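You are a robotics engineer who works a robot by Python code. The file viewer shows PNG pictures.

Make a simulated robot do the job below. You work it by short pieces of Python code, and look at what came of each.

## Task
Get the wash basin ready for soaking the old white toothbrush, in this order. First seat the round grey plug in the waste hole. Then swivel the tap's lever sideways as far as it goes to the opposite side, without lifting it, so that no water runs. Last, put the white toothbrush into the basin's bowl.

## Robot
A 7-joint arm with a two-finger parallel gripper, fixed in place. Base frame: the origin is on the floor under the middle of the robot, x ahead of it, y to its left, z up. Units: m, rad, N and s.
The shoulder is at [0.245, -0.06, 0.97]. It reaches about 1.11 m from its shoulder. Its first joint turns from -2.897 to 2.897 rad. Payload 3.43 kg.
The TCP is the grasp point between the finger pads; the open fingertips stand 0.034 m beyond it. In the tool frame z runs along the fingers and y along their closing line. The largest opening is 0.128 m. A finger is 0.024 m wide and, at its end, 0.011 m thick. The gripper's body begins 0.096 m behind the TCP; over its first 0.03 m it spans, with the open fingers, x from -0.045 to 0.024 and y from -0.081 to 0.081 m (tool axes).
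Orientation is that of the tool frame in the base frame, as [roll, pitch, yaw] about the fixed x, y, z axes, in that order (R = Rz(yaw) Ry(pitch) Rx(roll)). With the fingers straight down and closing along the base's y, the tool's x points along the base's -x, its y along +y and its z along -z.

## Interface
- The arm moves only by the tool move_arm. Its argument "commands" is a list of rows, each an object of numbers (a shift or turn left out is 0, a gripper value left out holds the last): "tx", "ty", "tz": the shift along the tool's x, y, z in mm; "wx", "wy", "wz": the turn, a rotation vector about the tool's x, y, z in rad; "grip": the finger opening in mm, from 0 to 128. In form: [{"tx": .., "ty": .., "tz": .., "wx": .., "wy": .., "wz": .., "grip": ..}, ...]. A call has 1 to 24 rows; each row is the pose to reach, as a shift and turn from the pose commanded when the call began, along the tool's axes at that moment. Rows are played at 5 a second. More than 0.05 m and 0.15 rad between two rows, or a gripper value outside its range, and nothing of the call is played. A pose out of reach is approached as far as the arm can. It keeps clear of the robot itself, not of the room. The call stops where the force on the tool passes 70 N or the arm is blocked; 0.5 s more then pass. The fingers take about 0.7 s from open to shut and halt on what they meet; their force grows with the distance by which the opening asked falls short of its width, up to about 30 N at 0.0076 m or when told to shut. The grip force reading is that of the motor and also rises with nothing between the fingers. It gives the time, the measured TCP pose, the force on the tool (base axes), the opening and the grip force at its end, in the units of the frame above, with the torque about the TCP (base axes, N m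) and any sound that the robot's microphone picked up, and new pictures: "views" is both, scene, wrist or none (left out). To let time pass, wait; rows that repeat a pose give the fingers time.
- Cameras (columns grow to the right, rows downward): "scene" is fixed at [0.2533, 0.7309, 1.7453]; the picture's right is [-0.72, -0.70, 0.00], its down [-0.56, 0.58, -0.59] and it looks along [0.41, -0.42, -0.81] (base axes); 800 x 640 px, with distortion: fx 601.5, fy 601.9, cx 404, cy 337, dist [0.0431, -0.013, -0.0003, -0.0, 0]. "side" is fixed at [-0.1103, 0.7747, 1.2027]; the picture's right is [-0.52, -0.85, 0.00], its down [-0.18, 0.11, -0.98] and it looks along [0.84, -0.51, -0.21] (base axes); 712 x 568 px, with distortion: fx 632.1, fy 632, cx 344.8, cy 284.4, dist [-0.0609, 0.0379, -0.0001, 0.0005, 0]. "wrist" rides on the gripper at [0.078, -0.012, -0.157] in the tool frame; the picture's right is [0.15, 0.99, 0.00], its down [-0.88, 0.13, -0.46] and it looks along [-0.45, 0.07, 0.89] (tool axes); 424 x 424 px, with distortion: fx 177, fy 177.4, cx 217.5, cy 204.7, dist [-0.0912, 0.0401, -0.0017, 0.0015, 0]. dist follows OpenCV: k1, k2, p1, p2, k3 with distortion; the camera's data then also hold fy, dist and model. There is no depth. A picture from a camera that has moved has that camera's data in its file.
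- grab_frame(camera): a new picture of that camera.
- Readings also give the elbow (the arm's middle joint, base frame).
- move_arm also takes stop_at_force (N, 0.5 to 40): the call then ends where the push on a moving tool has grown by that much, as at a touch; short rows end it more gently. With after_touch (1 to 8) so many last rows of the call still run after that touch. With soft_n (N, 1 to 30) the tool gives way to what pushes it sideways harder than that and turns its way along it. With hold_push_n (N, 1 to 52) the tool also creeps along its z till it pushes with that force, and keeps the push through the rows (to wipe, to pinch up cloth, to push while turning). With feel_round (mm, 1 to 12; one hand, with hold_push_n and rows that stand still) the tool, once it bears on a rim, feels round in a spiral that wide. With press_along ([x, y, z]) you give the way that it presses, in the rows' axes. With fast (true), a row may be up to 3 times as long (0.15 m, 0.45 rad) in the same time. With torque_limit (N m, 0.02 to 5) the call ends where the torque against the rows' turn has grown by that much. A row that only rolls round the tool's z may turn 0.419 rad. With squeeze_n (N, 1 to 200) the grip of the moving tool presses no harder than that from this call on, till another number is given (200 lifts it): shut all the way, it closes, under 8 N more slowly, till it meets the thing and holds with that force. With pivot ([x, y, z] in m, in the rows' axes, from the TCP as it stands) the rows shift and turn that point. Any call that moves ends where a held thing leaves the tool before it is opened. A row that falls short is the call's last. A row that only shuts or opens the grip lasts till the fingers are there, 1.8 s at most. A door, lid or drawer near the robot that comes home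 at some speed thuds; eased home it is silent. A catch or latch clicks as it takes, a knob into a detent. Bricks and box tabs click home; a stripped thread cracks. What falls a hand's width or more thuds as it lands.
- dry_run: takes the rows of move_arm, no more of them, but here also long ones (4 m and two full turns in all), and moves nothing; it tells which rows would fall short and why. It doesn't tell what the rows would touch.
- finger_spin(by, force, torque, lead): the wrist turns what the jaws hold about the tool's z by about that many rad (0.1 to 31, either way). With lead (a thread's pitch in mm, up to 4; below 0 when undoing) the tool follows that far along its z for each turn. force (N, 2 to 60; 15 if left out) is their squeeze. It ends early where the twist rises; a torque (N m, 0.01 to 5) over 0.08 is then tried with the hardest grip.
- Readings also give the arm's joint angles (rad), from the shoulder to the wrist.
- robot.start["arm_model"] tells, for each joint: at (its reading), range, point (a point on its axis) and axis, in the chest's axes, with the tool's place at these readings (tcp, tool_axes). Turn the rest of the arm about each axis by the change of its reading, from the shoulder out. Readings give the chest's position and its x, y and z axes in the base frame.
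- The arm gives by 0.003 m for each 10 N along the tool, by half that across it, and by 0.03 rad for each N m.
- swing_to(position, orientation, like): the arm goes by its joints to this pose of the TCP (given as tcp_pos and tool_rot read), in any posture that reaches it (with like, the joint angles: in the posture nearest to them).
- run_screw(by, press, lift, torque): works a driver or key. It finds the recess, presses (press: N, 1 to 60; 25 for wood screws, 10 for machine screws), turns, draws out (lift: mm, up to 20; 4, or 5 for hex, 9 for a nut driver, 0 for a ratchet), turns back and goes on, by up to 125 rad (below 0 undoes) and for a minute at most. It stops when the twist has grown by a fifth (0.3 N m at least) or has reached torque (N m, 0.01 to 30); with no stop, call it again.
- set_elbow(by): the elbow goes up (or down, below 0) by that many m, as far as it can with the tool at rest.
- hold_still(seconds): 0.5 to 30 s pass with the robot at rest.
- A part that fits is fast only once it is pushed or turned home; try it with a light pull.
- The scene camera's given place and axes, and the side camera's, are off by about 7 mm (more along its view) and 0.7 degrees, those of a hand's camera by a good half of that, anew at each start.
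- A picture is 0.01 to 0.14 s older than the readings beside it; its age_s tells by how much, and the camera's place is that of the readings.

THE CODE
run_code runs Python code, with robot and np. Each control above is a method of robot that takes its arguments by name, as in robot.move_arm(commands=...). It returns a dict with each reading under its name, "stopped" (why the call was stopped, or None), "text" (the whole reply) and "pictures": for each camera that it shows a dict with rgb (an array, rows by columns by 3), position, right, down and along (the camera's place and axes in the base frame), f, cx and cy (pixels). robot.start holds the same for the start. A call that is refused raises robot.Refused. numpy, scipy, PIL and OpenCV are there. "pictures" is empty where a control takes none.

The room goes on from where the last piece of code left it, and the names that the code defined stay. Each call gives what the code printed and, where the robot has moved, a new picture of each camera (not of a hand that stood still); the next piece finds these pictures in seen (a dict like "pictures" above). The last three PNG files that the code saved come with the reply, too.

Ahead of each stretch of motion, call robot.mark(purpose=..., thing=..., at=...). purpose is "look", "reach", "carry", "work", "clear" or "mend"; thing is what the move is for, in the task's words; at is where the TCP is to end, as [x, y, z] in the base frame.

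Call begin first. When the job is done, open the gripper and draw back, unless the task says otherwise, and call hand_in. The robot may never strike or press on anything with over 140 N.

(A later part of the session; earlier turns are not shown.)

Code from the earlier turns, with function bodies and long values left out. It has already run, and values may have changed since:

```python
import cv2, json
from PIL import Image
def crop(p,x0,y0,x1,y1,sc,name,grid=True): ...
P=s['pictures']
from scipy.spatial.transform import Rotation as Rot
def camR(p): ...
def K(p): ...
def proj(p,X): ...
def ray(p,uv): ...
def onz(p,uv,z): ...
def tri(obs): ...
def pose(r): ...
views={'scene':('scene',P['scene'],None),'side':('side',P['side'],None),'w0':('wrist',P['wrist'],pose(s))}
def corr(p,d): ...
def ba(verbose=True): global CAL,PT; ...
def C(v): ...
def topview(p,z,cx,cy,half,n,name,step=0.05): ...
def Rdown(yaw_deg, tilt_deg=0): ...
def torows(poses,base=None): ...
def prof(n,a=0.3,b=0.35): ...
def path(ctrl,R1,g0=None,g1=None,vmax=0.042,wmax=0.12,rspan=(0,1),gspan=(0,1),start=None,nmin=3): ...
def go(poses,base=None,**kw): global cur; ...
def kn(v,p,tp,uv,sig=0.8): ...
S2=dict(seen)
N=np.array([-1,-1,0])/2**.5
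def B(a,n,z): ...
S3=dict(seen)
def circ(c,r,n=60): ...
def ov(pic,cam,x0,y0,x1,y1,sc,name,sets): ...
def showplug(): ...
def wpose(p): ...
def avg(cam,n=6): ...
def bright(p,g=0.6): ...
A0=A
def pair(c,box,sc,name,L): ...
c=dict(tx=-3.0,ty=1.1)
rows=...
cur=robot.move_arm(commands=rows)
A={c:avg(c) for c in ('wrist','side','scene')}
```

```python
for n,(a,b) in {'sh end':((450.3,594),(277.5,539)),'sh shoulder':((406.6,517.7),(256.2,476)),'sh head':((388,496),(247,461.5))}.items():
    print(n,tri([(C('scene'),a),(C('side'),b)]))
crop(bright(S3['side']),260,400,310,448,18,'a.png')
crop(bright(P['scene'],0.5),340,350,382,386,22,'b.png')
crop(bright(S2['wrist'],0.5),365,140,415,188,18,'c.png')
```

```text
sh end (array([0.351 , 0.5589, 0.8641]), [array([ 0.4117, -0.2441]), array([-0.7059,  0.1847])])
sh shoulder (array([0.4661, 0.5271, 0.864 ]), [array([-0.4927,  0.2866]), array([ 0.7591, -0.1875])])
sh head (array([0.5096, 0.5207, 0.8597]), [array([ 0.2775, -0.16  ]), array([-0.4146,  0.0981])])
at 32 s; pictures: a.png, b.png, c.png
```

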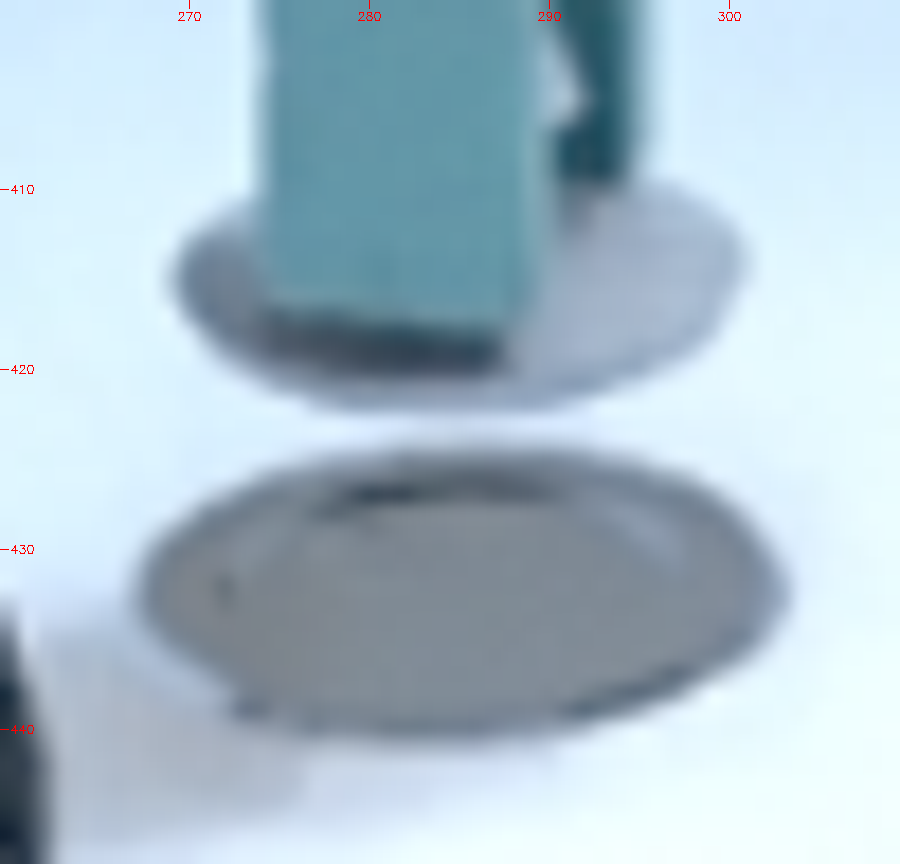

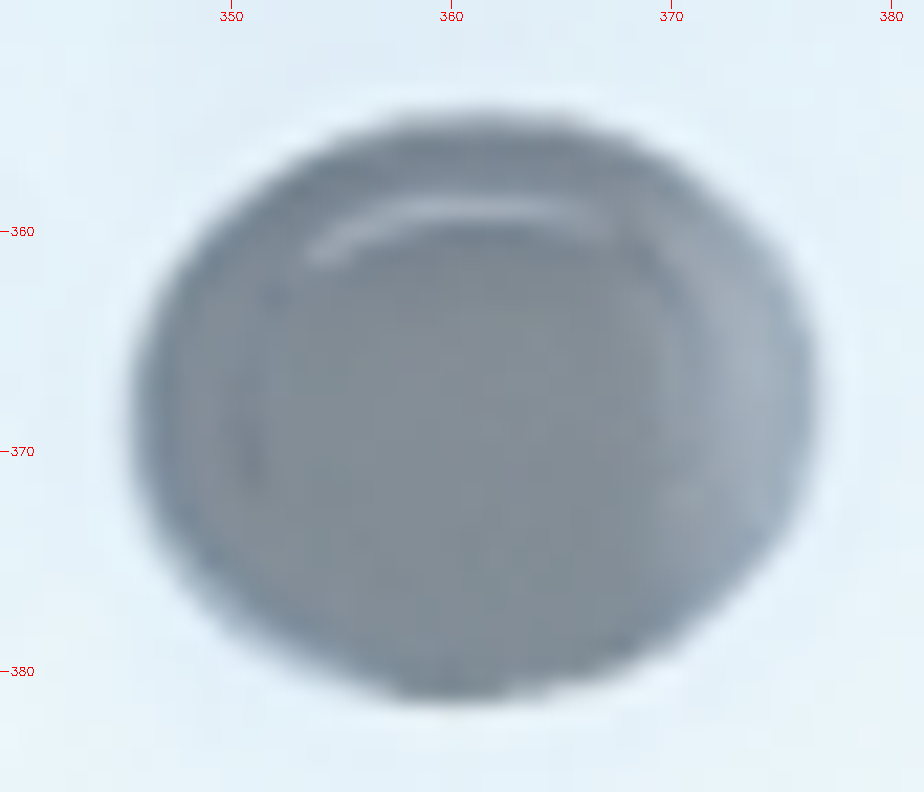

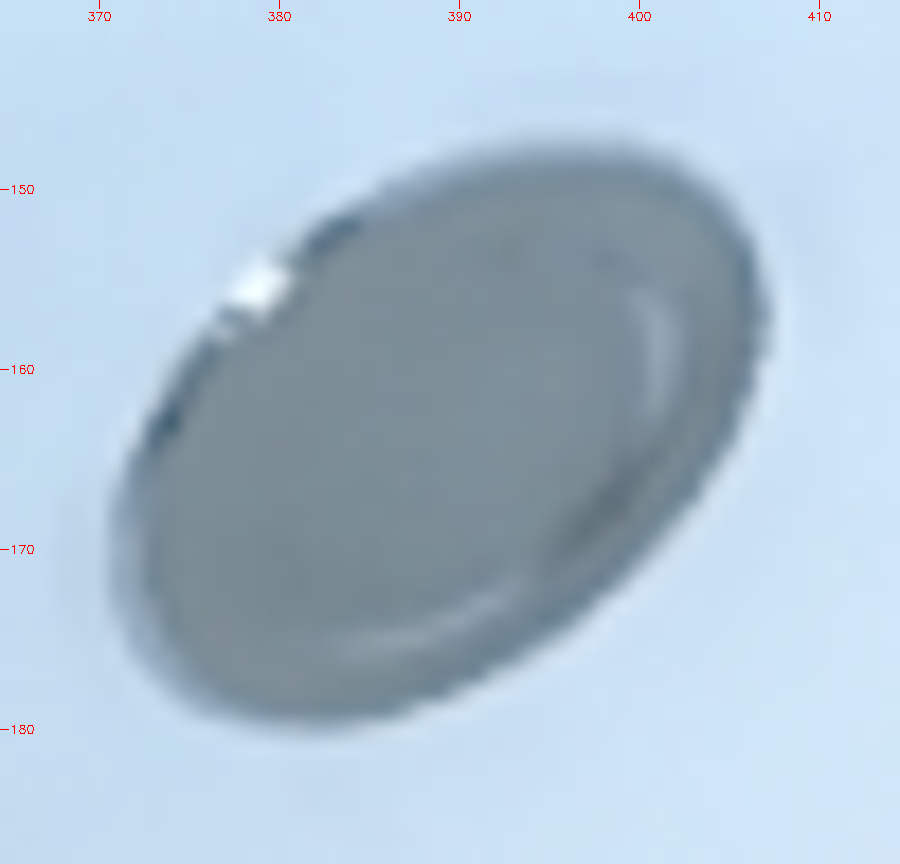

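```python
sc=C('scene')
a=onz(sc,(266,293.7),0.9628); b=onz(sc,(310,293.4),0.9628); print('spout dir',np.degrees(np.arctan2(*(b-a)[1::-1])))
tip=(PT['lev_tipL']+PT['lev_tipR'])/2; back=(PT['lev_backL']+PT['lev_backR'])/2; st=(PT['spoutL']+PT['spoutR'])/2
d=(tip-back)[:2]; d/=np.linalg.norm(d); print('lever',np.degrees(np.arctan2(d[1],d[0])))
k=np.linalg.solve(np.c_[d,N[:2]],(st-back)[:2]); print('pivot by spout',back[:2]+k[0]*d,k)
o,dd=ray(C('side'),(169.3,287)); k=np.linalg.solve(np.c_[d,-dd[:2]],(o-back)[:2]); print('pivot by cartridge',back[:2]+k[0]*d,o+k[1]*dd)
k=np.linalg.solve(np.c_[N[:2],-dd[:2]],(o-st)[:2]); print('cartridge x spout',o+k[1]*dd)
for uv in [(263.5,321.3),(280.3,306.7),(207.8,282.5),(227.5,267.5),(228,292.5),(245,279.5)]: print(onz(sc,uv,1.018))
PV=np.array([0.890,0.490,0])
def lev(yaw,r=0.088,off=0,ztip=1.002,tilt=15):
    R=Rdown(yaw,tilt); Rz=Rdown(yaw)
    z=R[:,2]; tipc=PV+Rz[:,0]*r+Rz[:,1]*off+np.array([0,0,1.015]); tipc=tipc+z*(ztip-1.015)/z[2]
    return (tipc-0.034*z,R,None)
print(lev(5)[1])
for tilt in (0,10,15,20):
    L=[(B(0,0.01,1.0),Rdown(45),None),lev(5,ztip=1.05,tilt=tilt)]+[lev(y,tilt=tilt) for y in (5,25,45,65,85,105)]+[lev(100,ztip=1.06,tilt=tilt)]
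    print(tilt,robot.dry_run(commands=torows(L))['text'])
```

```text
spout dir -135.63016131102296
lever -174.971437433546
pivot by spout [0.8898 0.4901] [0.0235 0.1205]
pivot by cartridge [0.8896 0.4901] [0.8896 0.4901 0.9908]
cartridge x spout [0.8898 0.49   0.9908]
[0.788  0.4989 1.018 ]
[0.7916 0.464  1.018 ]
[0.9104 0.5119 1.018 ]
[0.9138 0.472  1.018 ]
[0.8713 0.5022 1.018 ]
[0.8737 0.468  1.018 ]
[[-0.9623 -0.0872  0.2578]
 [-0.0842  0.9962  0.0226]
 [-0.2588  0.     -0.9659]]
0 would fall short: row 8, 9 (row 8: the arm is stretched; short by 0.007 m and 0.052 rad; no clear posture reaches the last pose from here; it does with the tool turned by [0.087, -0.524, 0.0] rad about the base axes)
10 every row is in reach
15 every row is in reach
20 every row is in reach
at 32 s; pictures: scene, wrist, side
```

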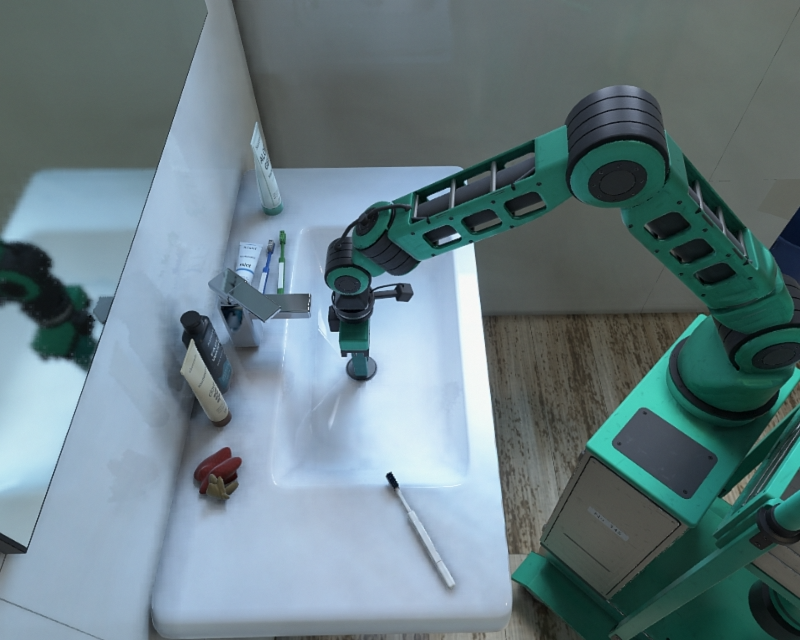

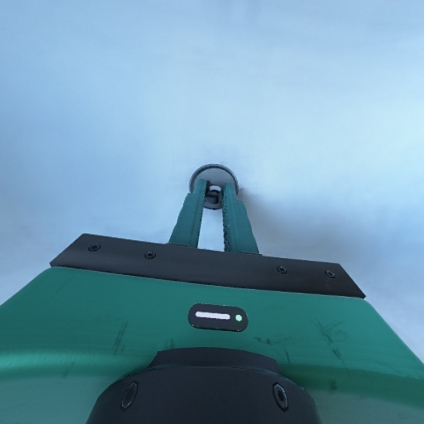

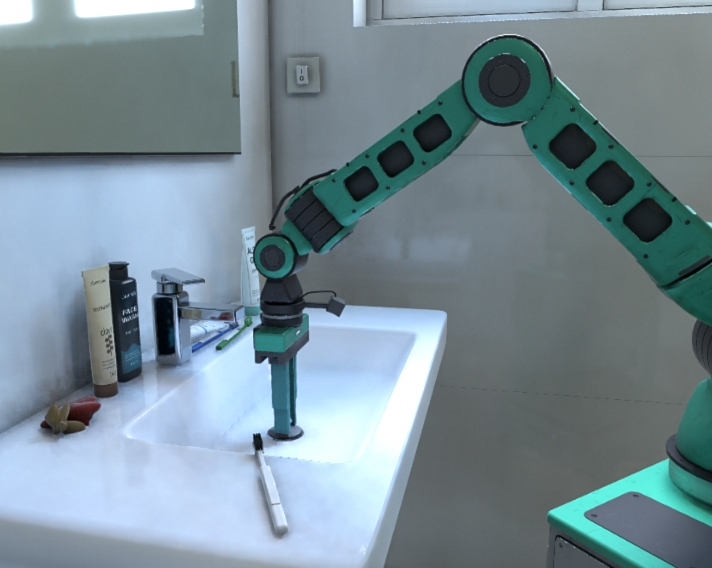

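```python
PV=np.array([0.8897,0.490,0])
def boxpts(x0,x1,y0,y1,z0,z1,st=0.006):
    g=[np.linspace(a,b,max(2,int((b-a)/st)+1)) for a,b in((x0,x1),(y0,y1),(z0,z1))]; return np.array(np.meshgrid(*g)).reshape(3,-1).T
def hand(g):
    h=g/2000
    return np.vstack([boxpts(-.012,.012,h,h+.011,-.01,.034),boxpts(-.012,.012,-h-.011,-h,-.01,.034),boxpts(-.013,.013,h,h+.018,-.096,-.01),boxpts(-.013,.013,-h-.018,-h,-.096,-.01),
      boxpts(-.025,.025,-.081,.081,-.145,-.096),boxpts(-.045,.04,-.04,.04,-.29,-.096,.01),boxpts(.04,.105,-.03,.01,-.19,-.15,.01)])
def obst(lyaw=5):
    def ob(c,yaw,hs): return (np.array(c),Rot.from_euler('z',yaw,degrees=True).as_matrix(),np.array(hs))
    l=PV+Rdown(lyaw)[:,0]*0.039+[0,0,1.014]
    return {'spout':ob(PV+N*0.06+[0,0,0.953],45,(.061,.02,.01)),'lever':ob(l,lyaw,(.0625,.018,.005)),'body':ob(PV+[0,0,.93],45,(.023,.023,.075)),
     'bottle':ob((.852,.574,.955),45,(.022,.035,.09)),'tube':ob((.794,.617,.958),45,(.02,.03,.094)),'mirror':ob((.726+.035,.726+.035,1.6),45,(.05,1,.393))}
def clear(poses,g,lyaw=5):
    out={}
    for i,(t,R,gg) in enumerate(poses):
        g=gg if gg is not None else g
        X=hand(g)@R.T+t
        for n,(c,Ro,hs) in obst(lyaw).items():
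            dd=np.linalg.norm(np.maximum(np.abs((X-c)@Ro)-hs,0),axis=1).min()
            if n not in out or dd<out[n][0]: out[n]=(round(float(dd),4),i)
    return out
t0=np.array([0.7545,0.3555,0.802]); R0=Rdown(45)
pre=lev(5,ztip=1.042,tilt=20); print(pre[0])
pp=path([t0+[0,0,0.07],(0.742,0.345,1.07),(0.765,0.465,1.105),pre[0]],pre[1],start=(t0,R0),rspan=(0.25,0.97),vmax=0.04,wmax=0.13)
print(len(pp),clear(pp,54)); print(np.array([p[0] for p in pp]))
print(clear([lev(y,tilt=20) for y in range(5,106,10)],54))
```

```text
[0.7807 0.4805 1.0739]
14 {'spout': (0.0247, 0), 'lever': (0.0223, 13), 'body': (0.0721, 13), 'bottle': (0.0526, 13), 'tube': (0.0613, 13), 'mirror': (0.0955, 13)}
[[0.7545 0.3555 0.8089]
 [0.7543 0.3553 0.8286]
 [0.7536 0.3548 0.8584]
 [0.7523 0.3537 0.8941]
 [0.7506 0.3522 0.9312]
 [0.7484 0.3504 0.9683]
 [0.7465 0.3506 1.0055]
 [0.7462 0.3581 1.0418]
 [0.7487 0.378  1.0727]
 [0.7545 0.41   1.0889]
 [0.7622 0.442  1.0938]
 [0.7712 0.4662 1.0888]
 [0.7782 0.4777 1.0785]
 [0.7807 0.4805 1.0739]]
{'spout': (0.0349, 7), 'lever': (0.0, 1), 'body': (0.0445, 2), 'bottle': (0.0415, 0), 'tube': (0.0543, 0), 'mirror': (0.0498, 10)}
at 32 s; pictures: none, as the robot has not moved
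```

```python
robot.mark(purpose='clear',thing='round grey plug',at=[0.7545,0.3555,0.802])
cur=robot.move_arm(commands=[dict(tz=-4.6,ty=-0.5,tx=0.3),dict(tz=-4.6,ty=-0.5,tx=0.3,grip=54)]); print(cur['text'][:200],cur['stopped'])
if cur['grip_width']>0.04:
    robot.mark(purpose='reach',thing="tap's lever",at=[float(x) for x in lev(5,tilt=20)[0]])
    r=go(pp,base=(t0,R0))
```

```text
time_s: 33.1
tcp_pos: [0.753, 0.3547, 0.7998]
tool_rot: [-3.141, -0.001, -2.361]
force: [0.7, -0.2, 0.0]
ft_torque: [-0.02, 0.03, -0.03]
grip_width: 0.0542
finger_force: 0.1
joint angles: [-0.773, 0.6 None
time_s: 36.4
tcp_pos: [0.7802, 0.4791, 1.0717]
tool_rot: [-3.14, 0.348, -3.061]
force: [0.3, 0.9, 0.2]
ft_torque: [0.01, 0.02, -0.02]
grip_width: 0.0542
finger_force: 0.0
joint angles: [-1.045, 0.593, -0.197, 1.121, 0.384, 1.161, 0.438]
elbow: [0.3957, 0.1849, 1.3256]
joints allow a turn about the tool's z of: [3.491, -4.887]
  stopped: None
at 36 s; pictures: scene, wrist, side
```

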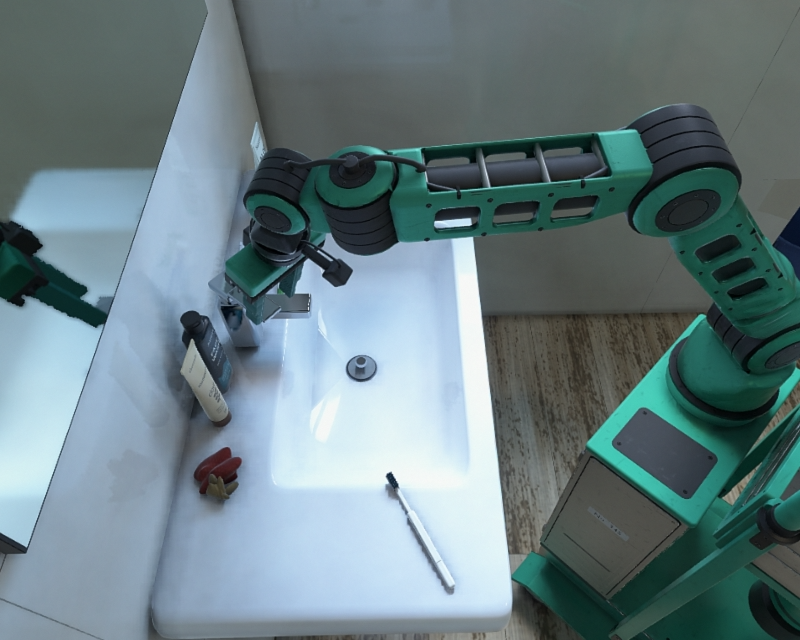

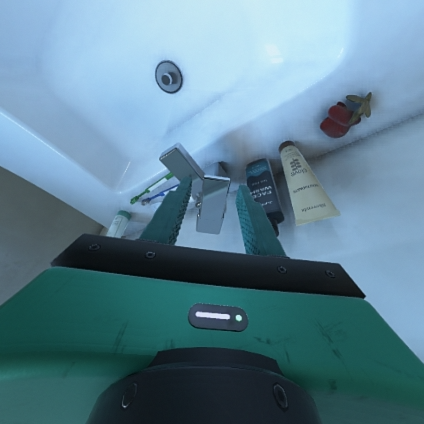

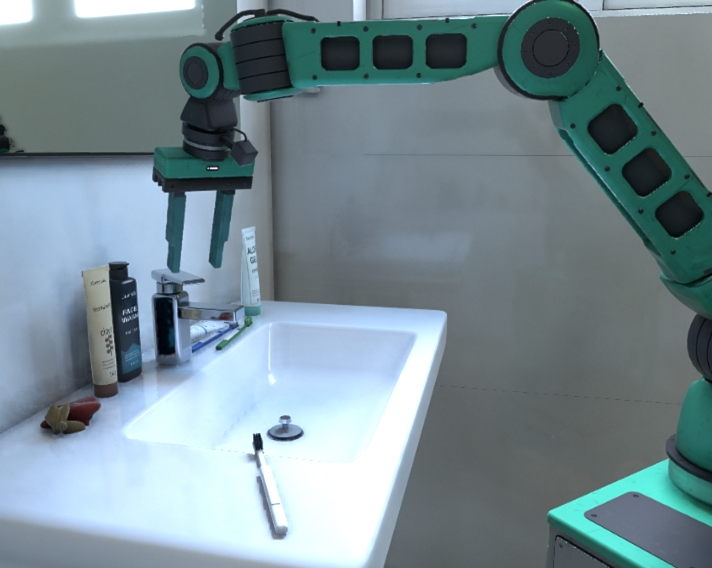

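```python
S4={c:avg(c) for c in ('wrist','side','scene')}; p4=pose(cur); views['w4']=('wrist',S4['wrist'],p4)
ims=[]
for c,box in (('side',(260,405,310,450)),('scene',(336,343,386,388)),('wrist',(144,55,194,100))):
    crop(bright(S4[c],.8),*box,11,'a.png'); ims.append(np.array(Image.open('a.png')))
Image.fromarray(np.hstack(ims)).save('a.png')
ov(S4['wrist'],'wrist',150,130,290,250,8,'b.png',[(np.array([PT[k] for k in ('lev_tipL','lev_tipR','lev_backL','lev_backR','spoutL','spoutR')]),(255,0,0))])
crop(S4['side'],135,235,255,330,8,'c.png')
```

```text
at 36 s; pictures: a.png, b.png, c.png
```

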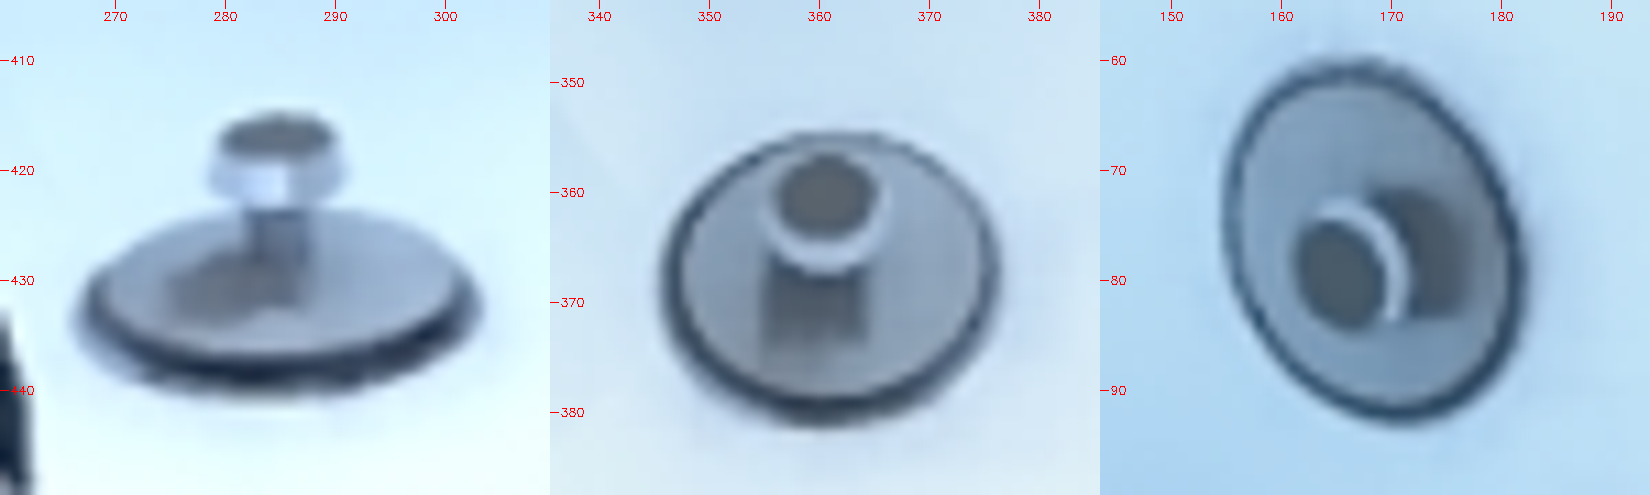

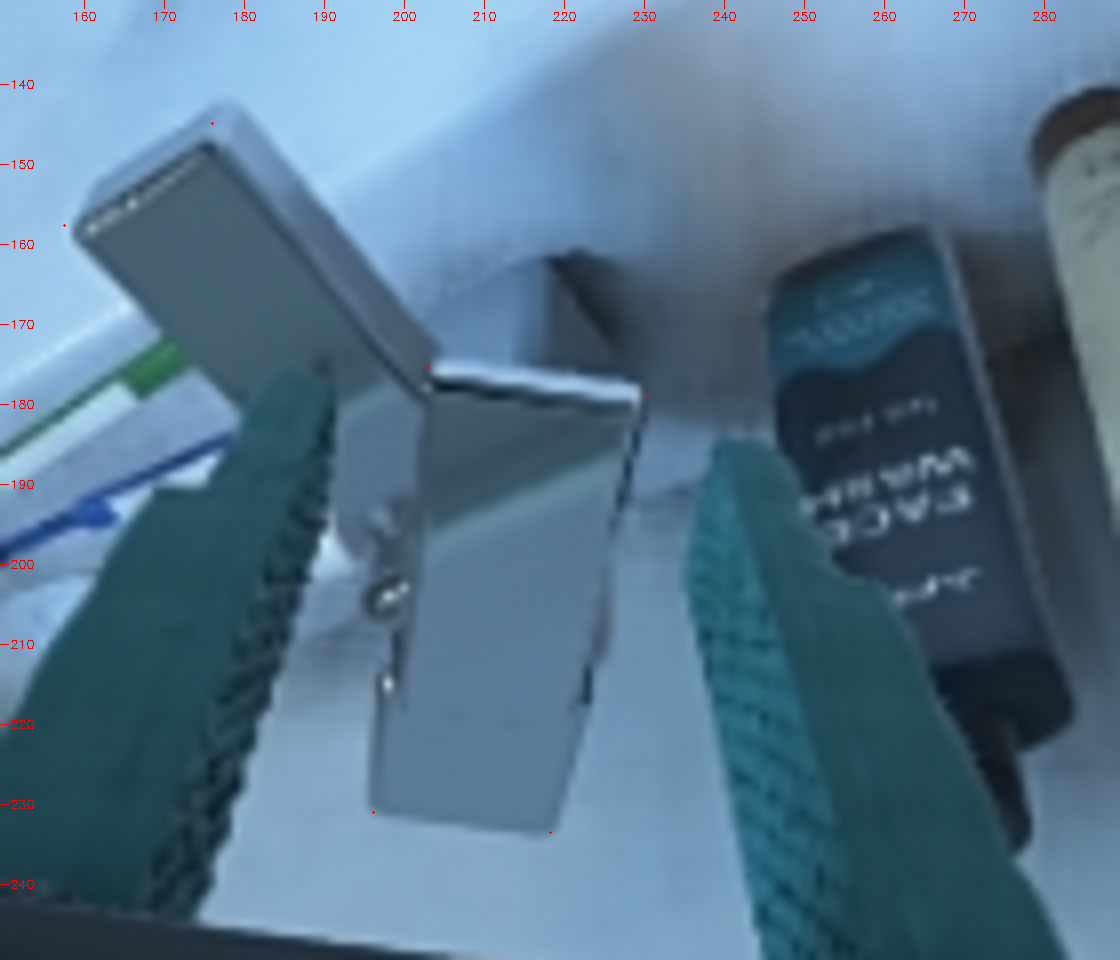

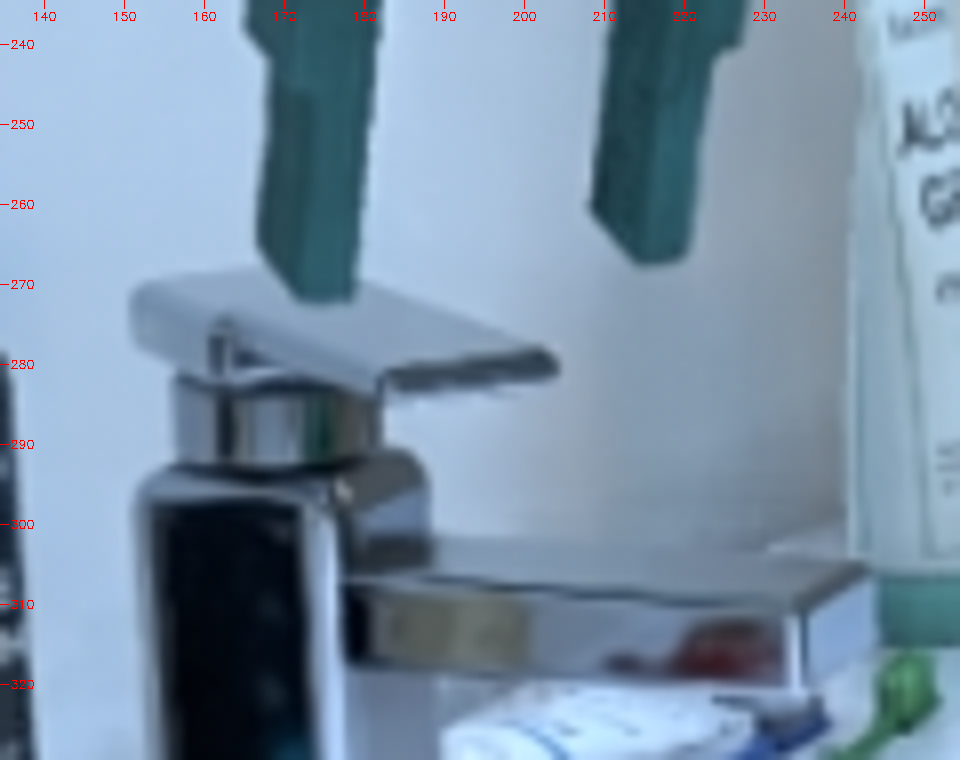

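```python
base=(np.array([0.7803,0.4795,1.0725]),Rdown(4.7,20))
L=[lev(5,off=0,ztip=1.035,tilt=20),lev(5,off=-0.001,ztip=1.021,tilt=20),lev(5,off=-0.002,ztip=1.008,tilt=20),lev(5,off=-0.005,ztip=1.002,tilt=20),lev(6,off=-0.0085,ztip=1.001,tilt=20)]
ys=[9,13.5,19,25,31,37,43,49,55,61,66.5,71,74.5,76]
L+=[lev(y,off=-0.0095,ztip=1.001-0.002*(y-5)/71,tilt=20) for y in ys]
robot.mark(purpose='work',thing="tap's lever",at=[float(x) for x in lev(90,off=-0.0095,ztip=0.999,tilt=20)[0]])
r=go(L,base=base); last=L[-1]; print(last[0])
```

```text
time_s: 41.2
tcp_pos: [0.8758, 0.396, 1.0282]
tool_rot: [3.139, 0.343, -1.813]
force: [0.0, -0.4, -0.5]
ft_torque: [0.06, -0.01, 0.0]
grip_width: 0.0542
finger_force: 0.1
joint angles: [-0.489, 0.644, 0.03, 1.115, -0.494, 1.082, -0.347]
elbow: [0.5143, 0.0859, 1.3106]
joints allow a turn about the tool's z of: [4.887, -3.316]
  stopped: None
[0.8762 0.3967 1.0309]
at 41 s; pictures: scene, wrist, side
```

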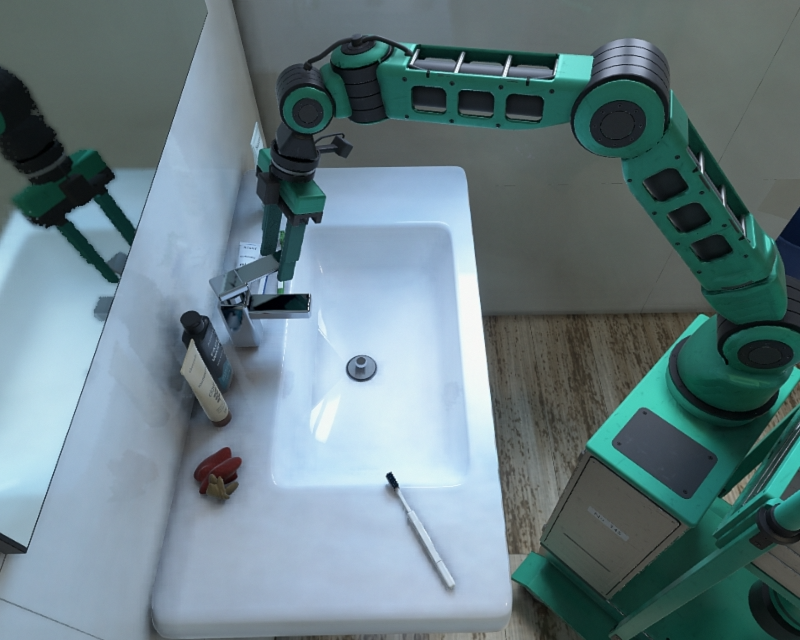

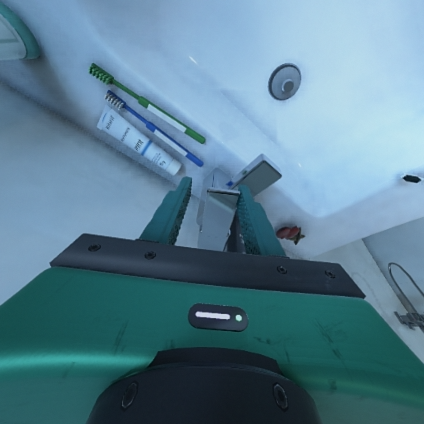

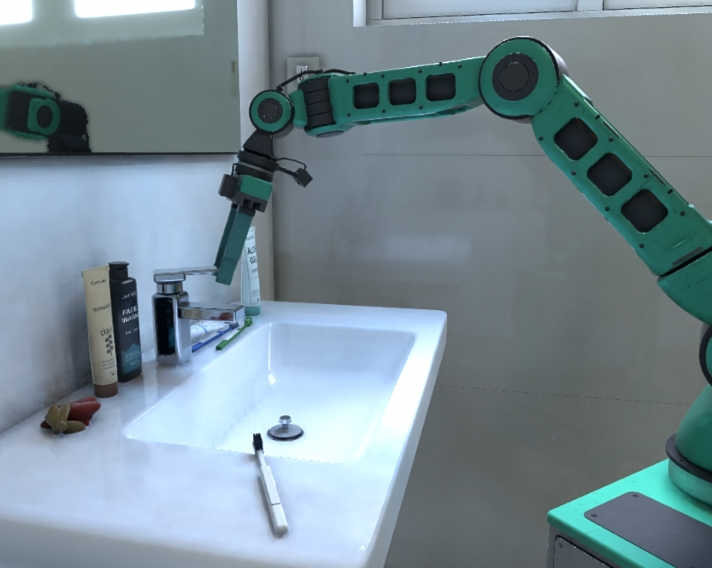

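```python
ys=np.arange(78,109,2.0)
L=[lev(y,off=-0.0095,ztip=0.999-0.0005*(y-76)/30,tilt=20) for y in ys]
r=go(L,base=last[:2],stop_at_force=5)
print(np.degrees(cur['tool_rot'][2])+180)
```

```text
time_s: 43.0
tcp_pos: [0.8911, 0.3957, 1.0302]
tool_rot: [3.138, 0.346, -1.646]
force: [-2.1, 0.7, 0.5]
ft_torque: [0.0, 0.02, -0.04]
grip_width: 0.0544
finger_force: 0.6
joint angles: [-0.417, 0.73, 0.112, 0.972, -0.592, 1.185, -0.428]
elbow: [0.5484, 0.0809, 1.2833]
joints allow a turn about the tool's z of: [5.061, -3.316]
 
stopped in row 7: the force on the tool changed by as much as was asked; the commanded pose now lies on the row's line, as far along as the tool got stopped: stopped in row 7: the force on the tool changed by as much as was asked; the commanded pose now lies on the row's line, as far along as the tool got
85.6911469214665
at 43 s; pictures: scene, wrist, side
```

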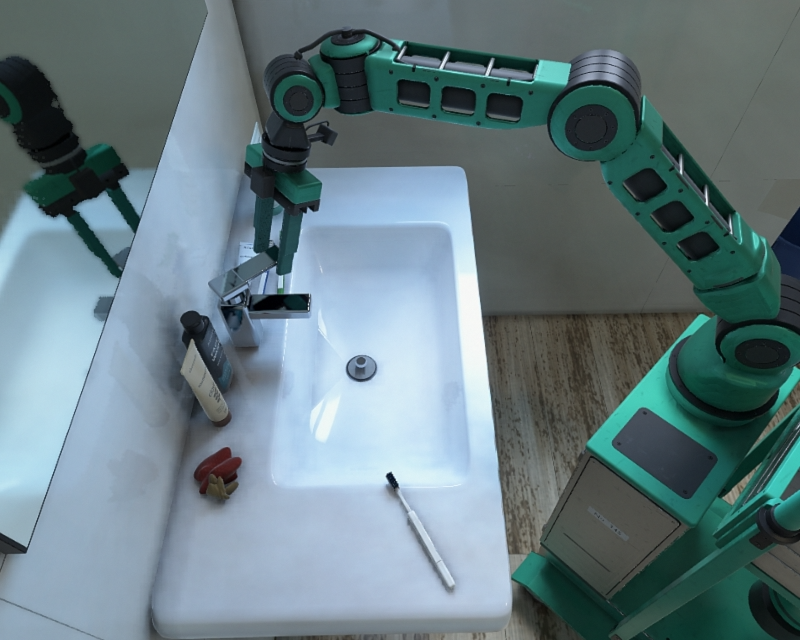

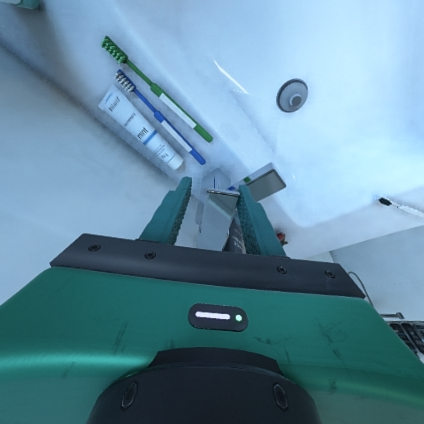

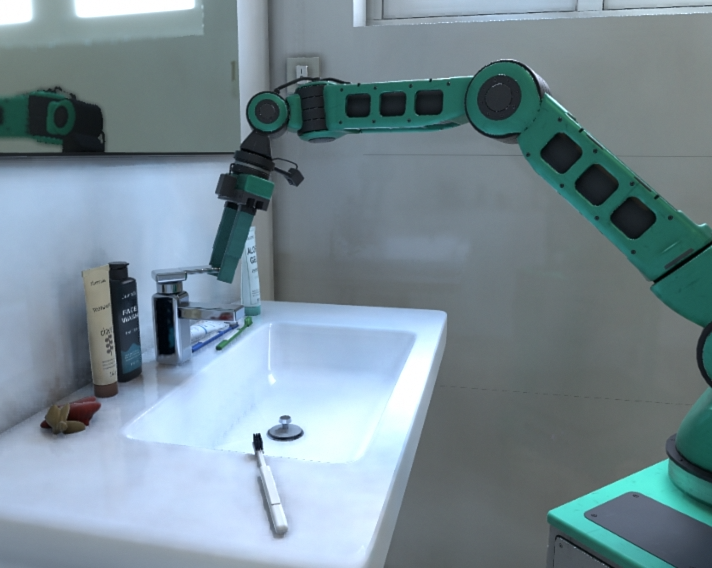

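```python
S5={c:avg(c) for c in ('wrist','side','scene')}; p5=pose(cur); views['w5']=('wrist',S5['wrist'],p5)
def levpts(dy):
    Q=np.array([PT[k] for k in ('lev_tipL','lev_tipR','lev_backR','lev_backL','lev_tipL')]); Q=np.vstack([np.linspace(a,b,8) for a,b in zip(Q[:-1],Q[1:])])
    return (Q-PV)@Rot.from_euler('z',dy,degrees=True).as_matrix().T+PV
ims=[]
for c,box in (('side',(140,250,250,330)),('scene',(200,235,315,315))):
    ov(S5[c],c,*box,7,'a.png',[(levpts(80),(255,0,0))]); ims.append(np.array(Image.open('a.png')))
Image.fromarray(np.hstack(ims)).save('a.png')
def enh(p):
    g=cv2.cvtColor(np.asarray(p['rgb']).astype(np.uint8),cv2.COLOR_RGB2GRAY).astype(np.float32)
    e=np.clip(128+14*(cv2.GaussianBlur(g,(0,0),1.5)-cv2.GaussianBlur(g,(0,0),14)),0,255).astype(np.uint8)
    q=dict(p); q['rgb']=np.dstack([e]*3); return q
ln=np.array([B(a,0.07,0.762) for a in np.linspace(-0.11,0.07,20)])
ov(enh(S4['side']),'side',110,310,440,480,3,'b.png',[(ln,(255,0,0))])
ov(enh(P['scene']),'scene',250,210,490,500,3,'c.png',[(ln,(255,0,0))])
```

```text
at 43 s; pictures: a.png, b.png, c.png
```

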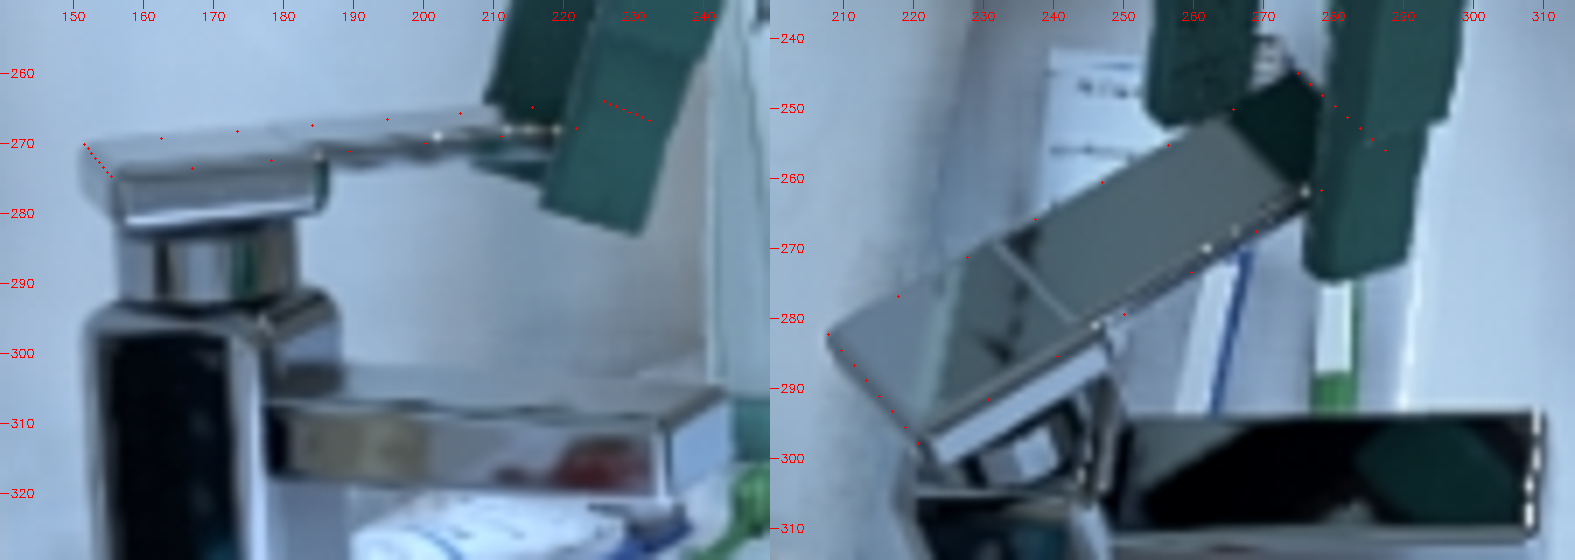

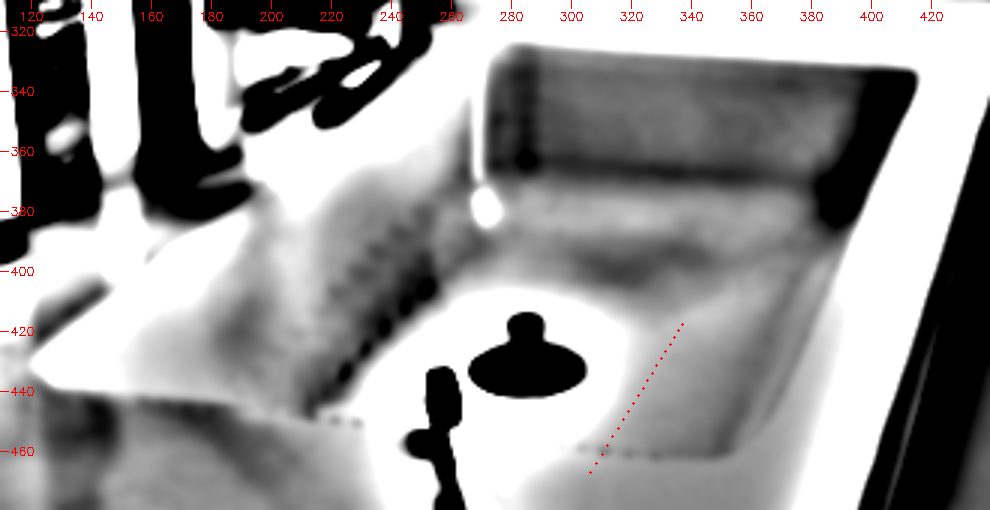

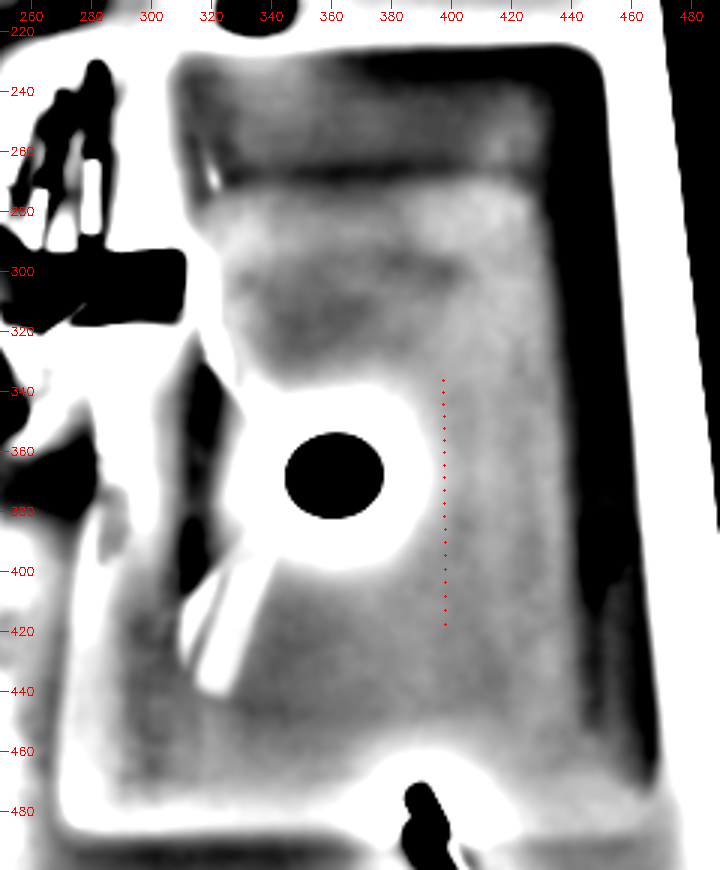

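```python
print(tri([(C('scene'),(372,268)),(C('side'),(333,368))]))
d=(PT['tb_tip']-PT['tb_end'])[:2]; d/=np.linalg.norm(d); tbyaw=np.degrees(np.arctan2(d[1],d[0])); gxy=PT['tb_end'][:2]+0.08*d; print(tbyaw,gxy)
b0=lev(85.7,off=-0.0095,ztip=0.998,tilt=20); print(b0[0])
L0=[lev(85.5,off=-0.005,ztip=0.998,tilt=20),lev(85,off=0.0,ztip=1.001,tilt=20),lev(85,r=0.09,off=0.001,ztip=1.014,tilt=20),lev(85,r=0.093,off=0.002,ztip=1.032,tilt=20)]
for yw in (tbyaw,tbyaw+180):
    pp=path([L0[-1][0]+[-0.015,-0.02,0.03],(0.62,0.44,1.08),(gxy[0]+0.01,gxy[1]-0.003,1.03),(gxy[0],gxy[1],0.95)],Rdown(yw),54,40,start=L0[-1][:2],rspan=(0.04,0.92),gspan=(.3,.6),vmax=0.04,wmax=0.13)
    print(len(pp),clear(L0+pp,54,85)); print(robot.dry_run(commands=torows((L0+pp)[-24:],b0[:2]))['text'])
```

```text
(array([0.8988, 0.1806, 0.7943]), [array([ 1.0661, -0.4692]), array([-1.2177,  0.3027])])
-16.644476981341317 [0.4329 0.5284]
[0.8922 0.3961 1.0299]
21 {'spout': (0.0345, 0), 'lever': (0.0031, 0), 'body': (0.0453, 0), 'bottle': (0.1119, 0), 'tube': (0.165, 9), 'mirror': (0.0915, 0)}
every row is in reach
18 {'spout': (0.0345, 0), 'lever': (0.0031, 0), 'body': (0.0453, 0), 'bottle': (0.1119, 0), 'tube': (0.1523, 9), 'mirror': (0.0915, 0)}
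every row is in reach
at 43 s; pictures: scene, wrist, side
```

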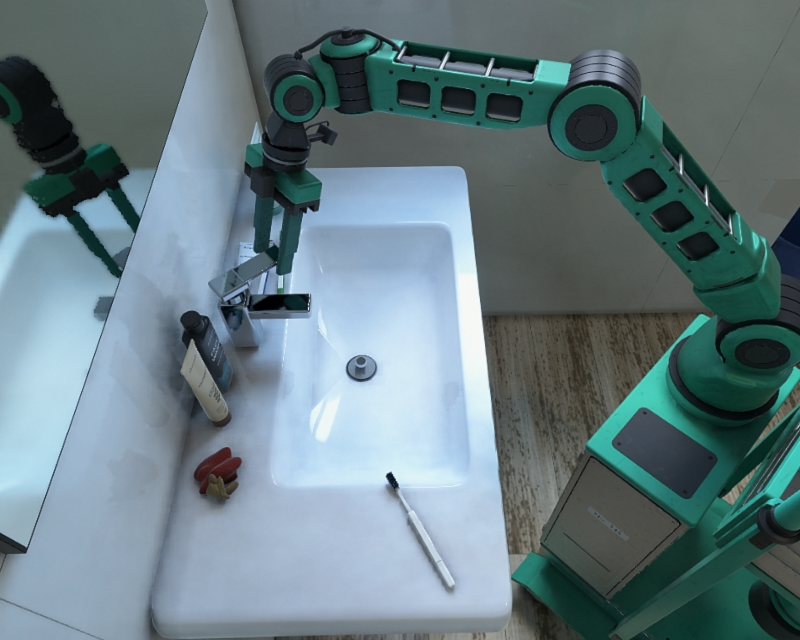

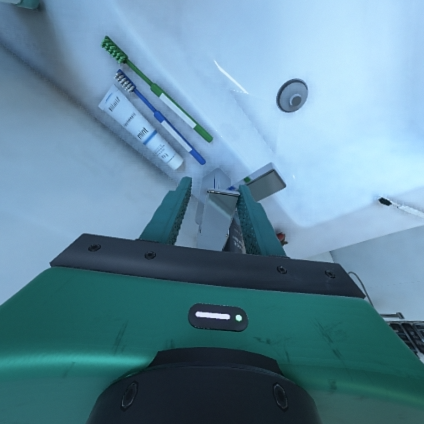

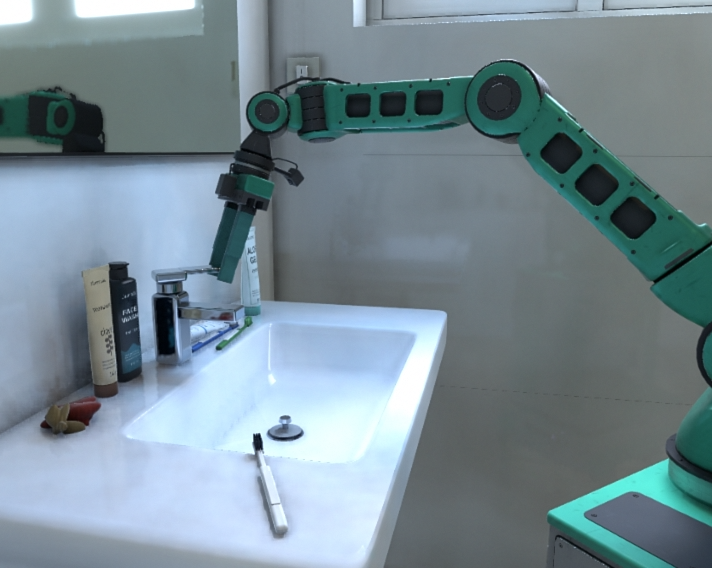

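```python
robot.mark(purpose='clear',thing="tap's lever",at=[float(x) for x in L0[-1][0]])
r=go(L0,base=b0[:2])
if r['stopped'] is None:
    robot.mark(purpose='reach',thing='white toothbrush',at=[float(gxy[0]),float(gxy[1]),0.9005])
    r=go(pp,base=L0[-1][:2])
```

```text
time_s: 44.9
tcp_pos: [0.8773, 0.3785, 1.0638]
tool_rot: [3.135, 0.345, -1.658]
force: [0.0, 0.1, 0.4]
ft_torque: [0.0, -0.04, -0.01]
grip_width: 0.0541
finger_force: 0.1
joint angles: [-0.386, 0.665, 0.143, 1.005, -0.604, 1.218, -0.405]
elbow: [0.5332, 0.0658, 1.3021]
joints allow a turn about the tool's z of: [5.061, -3.316]
  stopped: None
time_s: 49.6
tcp_pos: [0.4327, 0.5265, 0.9496]
tool_rot: [3.14, -0.001, -0.287]
force: [-0.3, -0.1, -0.3]
ft_torque: [0.04, -0.04, -0.02]
grip_width: 0.0412
finger_force: 0.0
joint angles: [-1.539, 0.482, -0.421, 1.606, -0.363, 1.058, -1.372]
elbow: [0.2725, 0.1847, 1.356]
joints allow a turn about the tool's z of: [5.236, -0.524]
  stopped: None
at 50 s; pictures: scene, wrist, side
```

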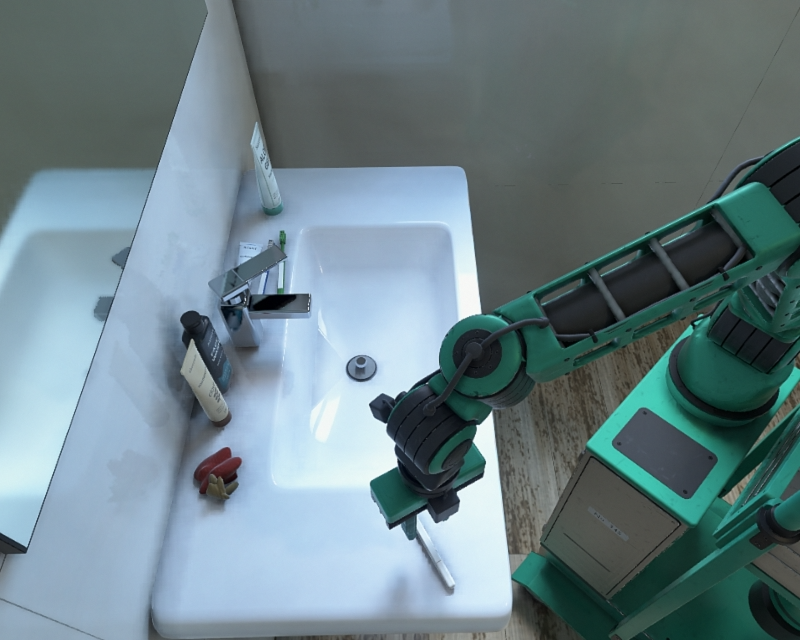

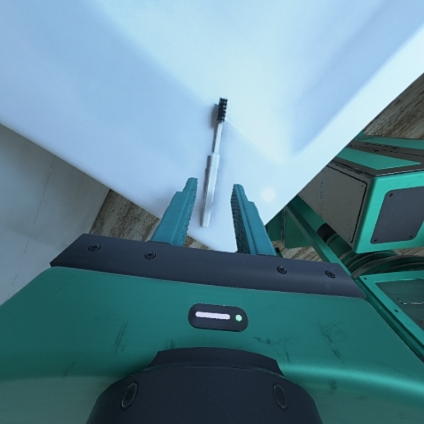

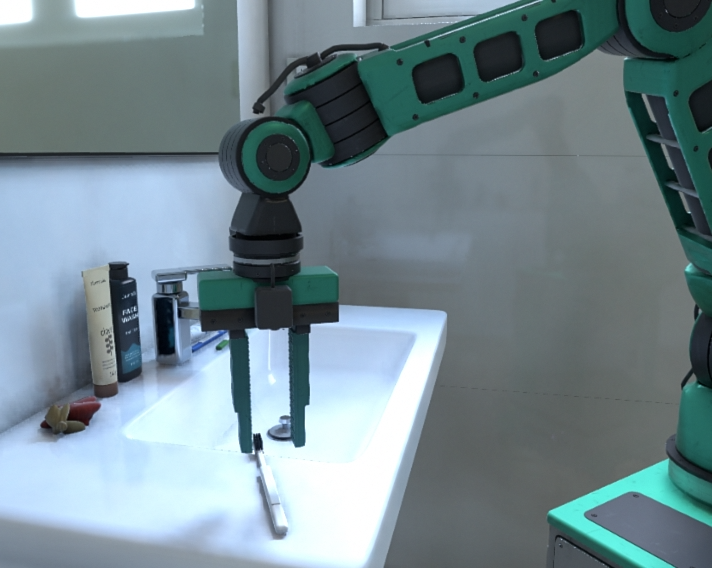

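```python
S6={c:avg(c,3) for c in ('wrist','side','scene')}; p6=pose(cur); views['w6']=('wrist',S6['wrist'],p6)
tb=np.array([PT[k] for k in ('tb_tip','tb_sh','tb_line','tb_end')])
ft=np.array([[sx*.0115,sy*(0.0206+th),0.034] for sx in(1,-1) for sy in (1,-1) for th in (0,.01)])@p6[1].T+p6[0]
ov(S6['wrist'],'wrist',165,85,265,240,6,'a.png',[(tb,(255,0,0)),(ft,(255,255,0))])
ov(S6['side'],'side',220,410,330,545,7,'b.png',[(tb,(255,0,0)),(ft,(255,255,0))])
ov(S6['scene'],'scene',200,235,315,325,8,'c.png',[(levpts(80),(255,0,0))])
print((tb-p6[0])@p6[1])
```

```text
[[ 0.0996 -0.0017  0.0682]
 [ 0.0348 -0.001   0.0761]
 [-0.0454 -0.0022  0.0752]
 [-0.0804 -0.0023  0.077 ]]
at 50 s; pictures: a.png, b.png, c.png
```

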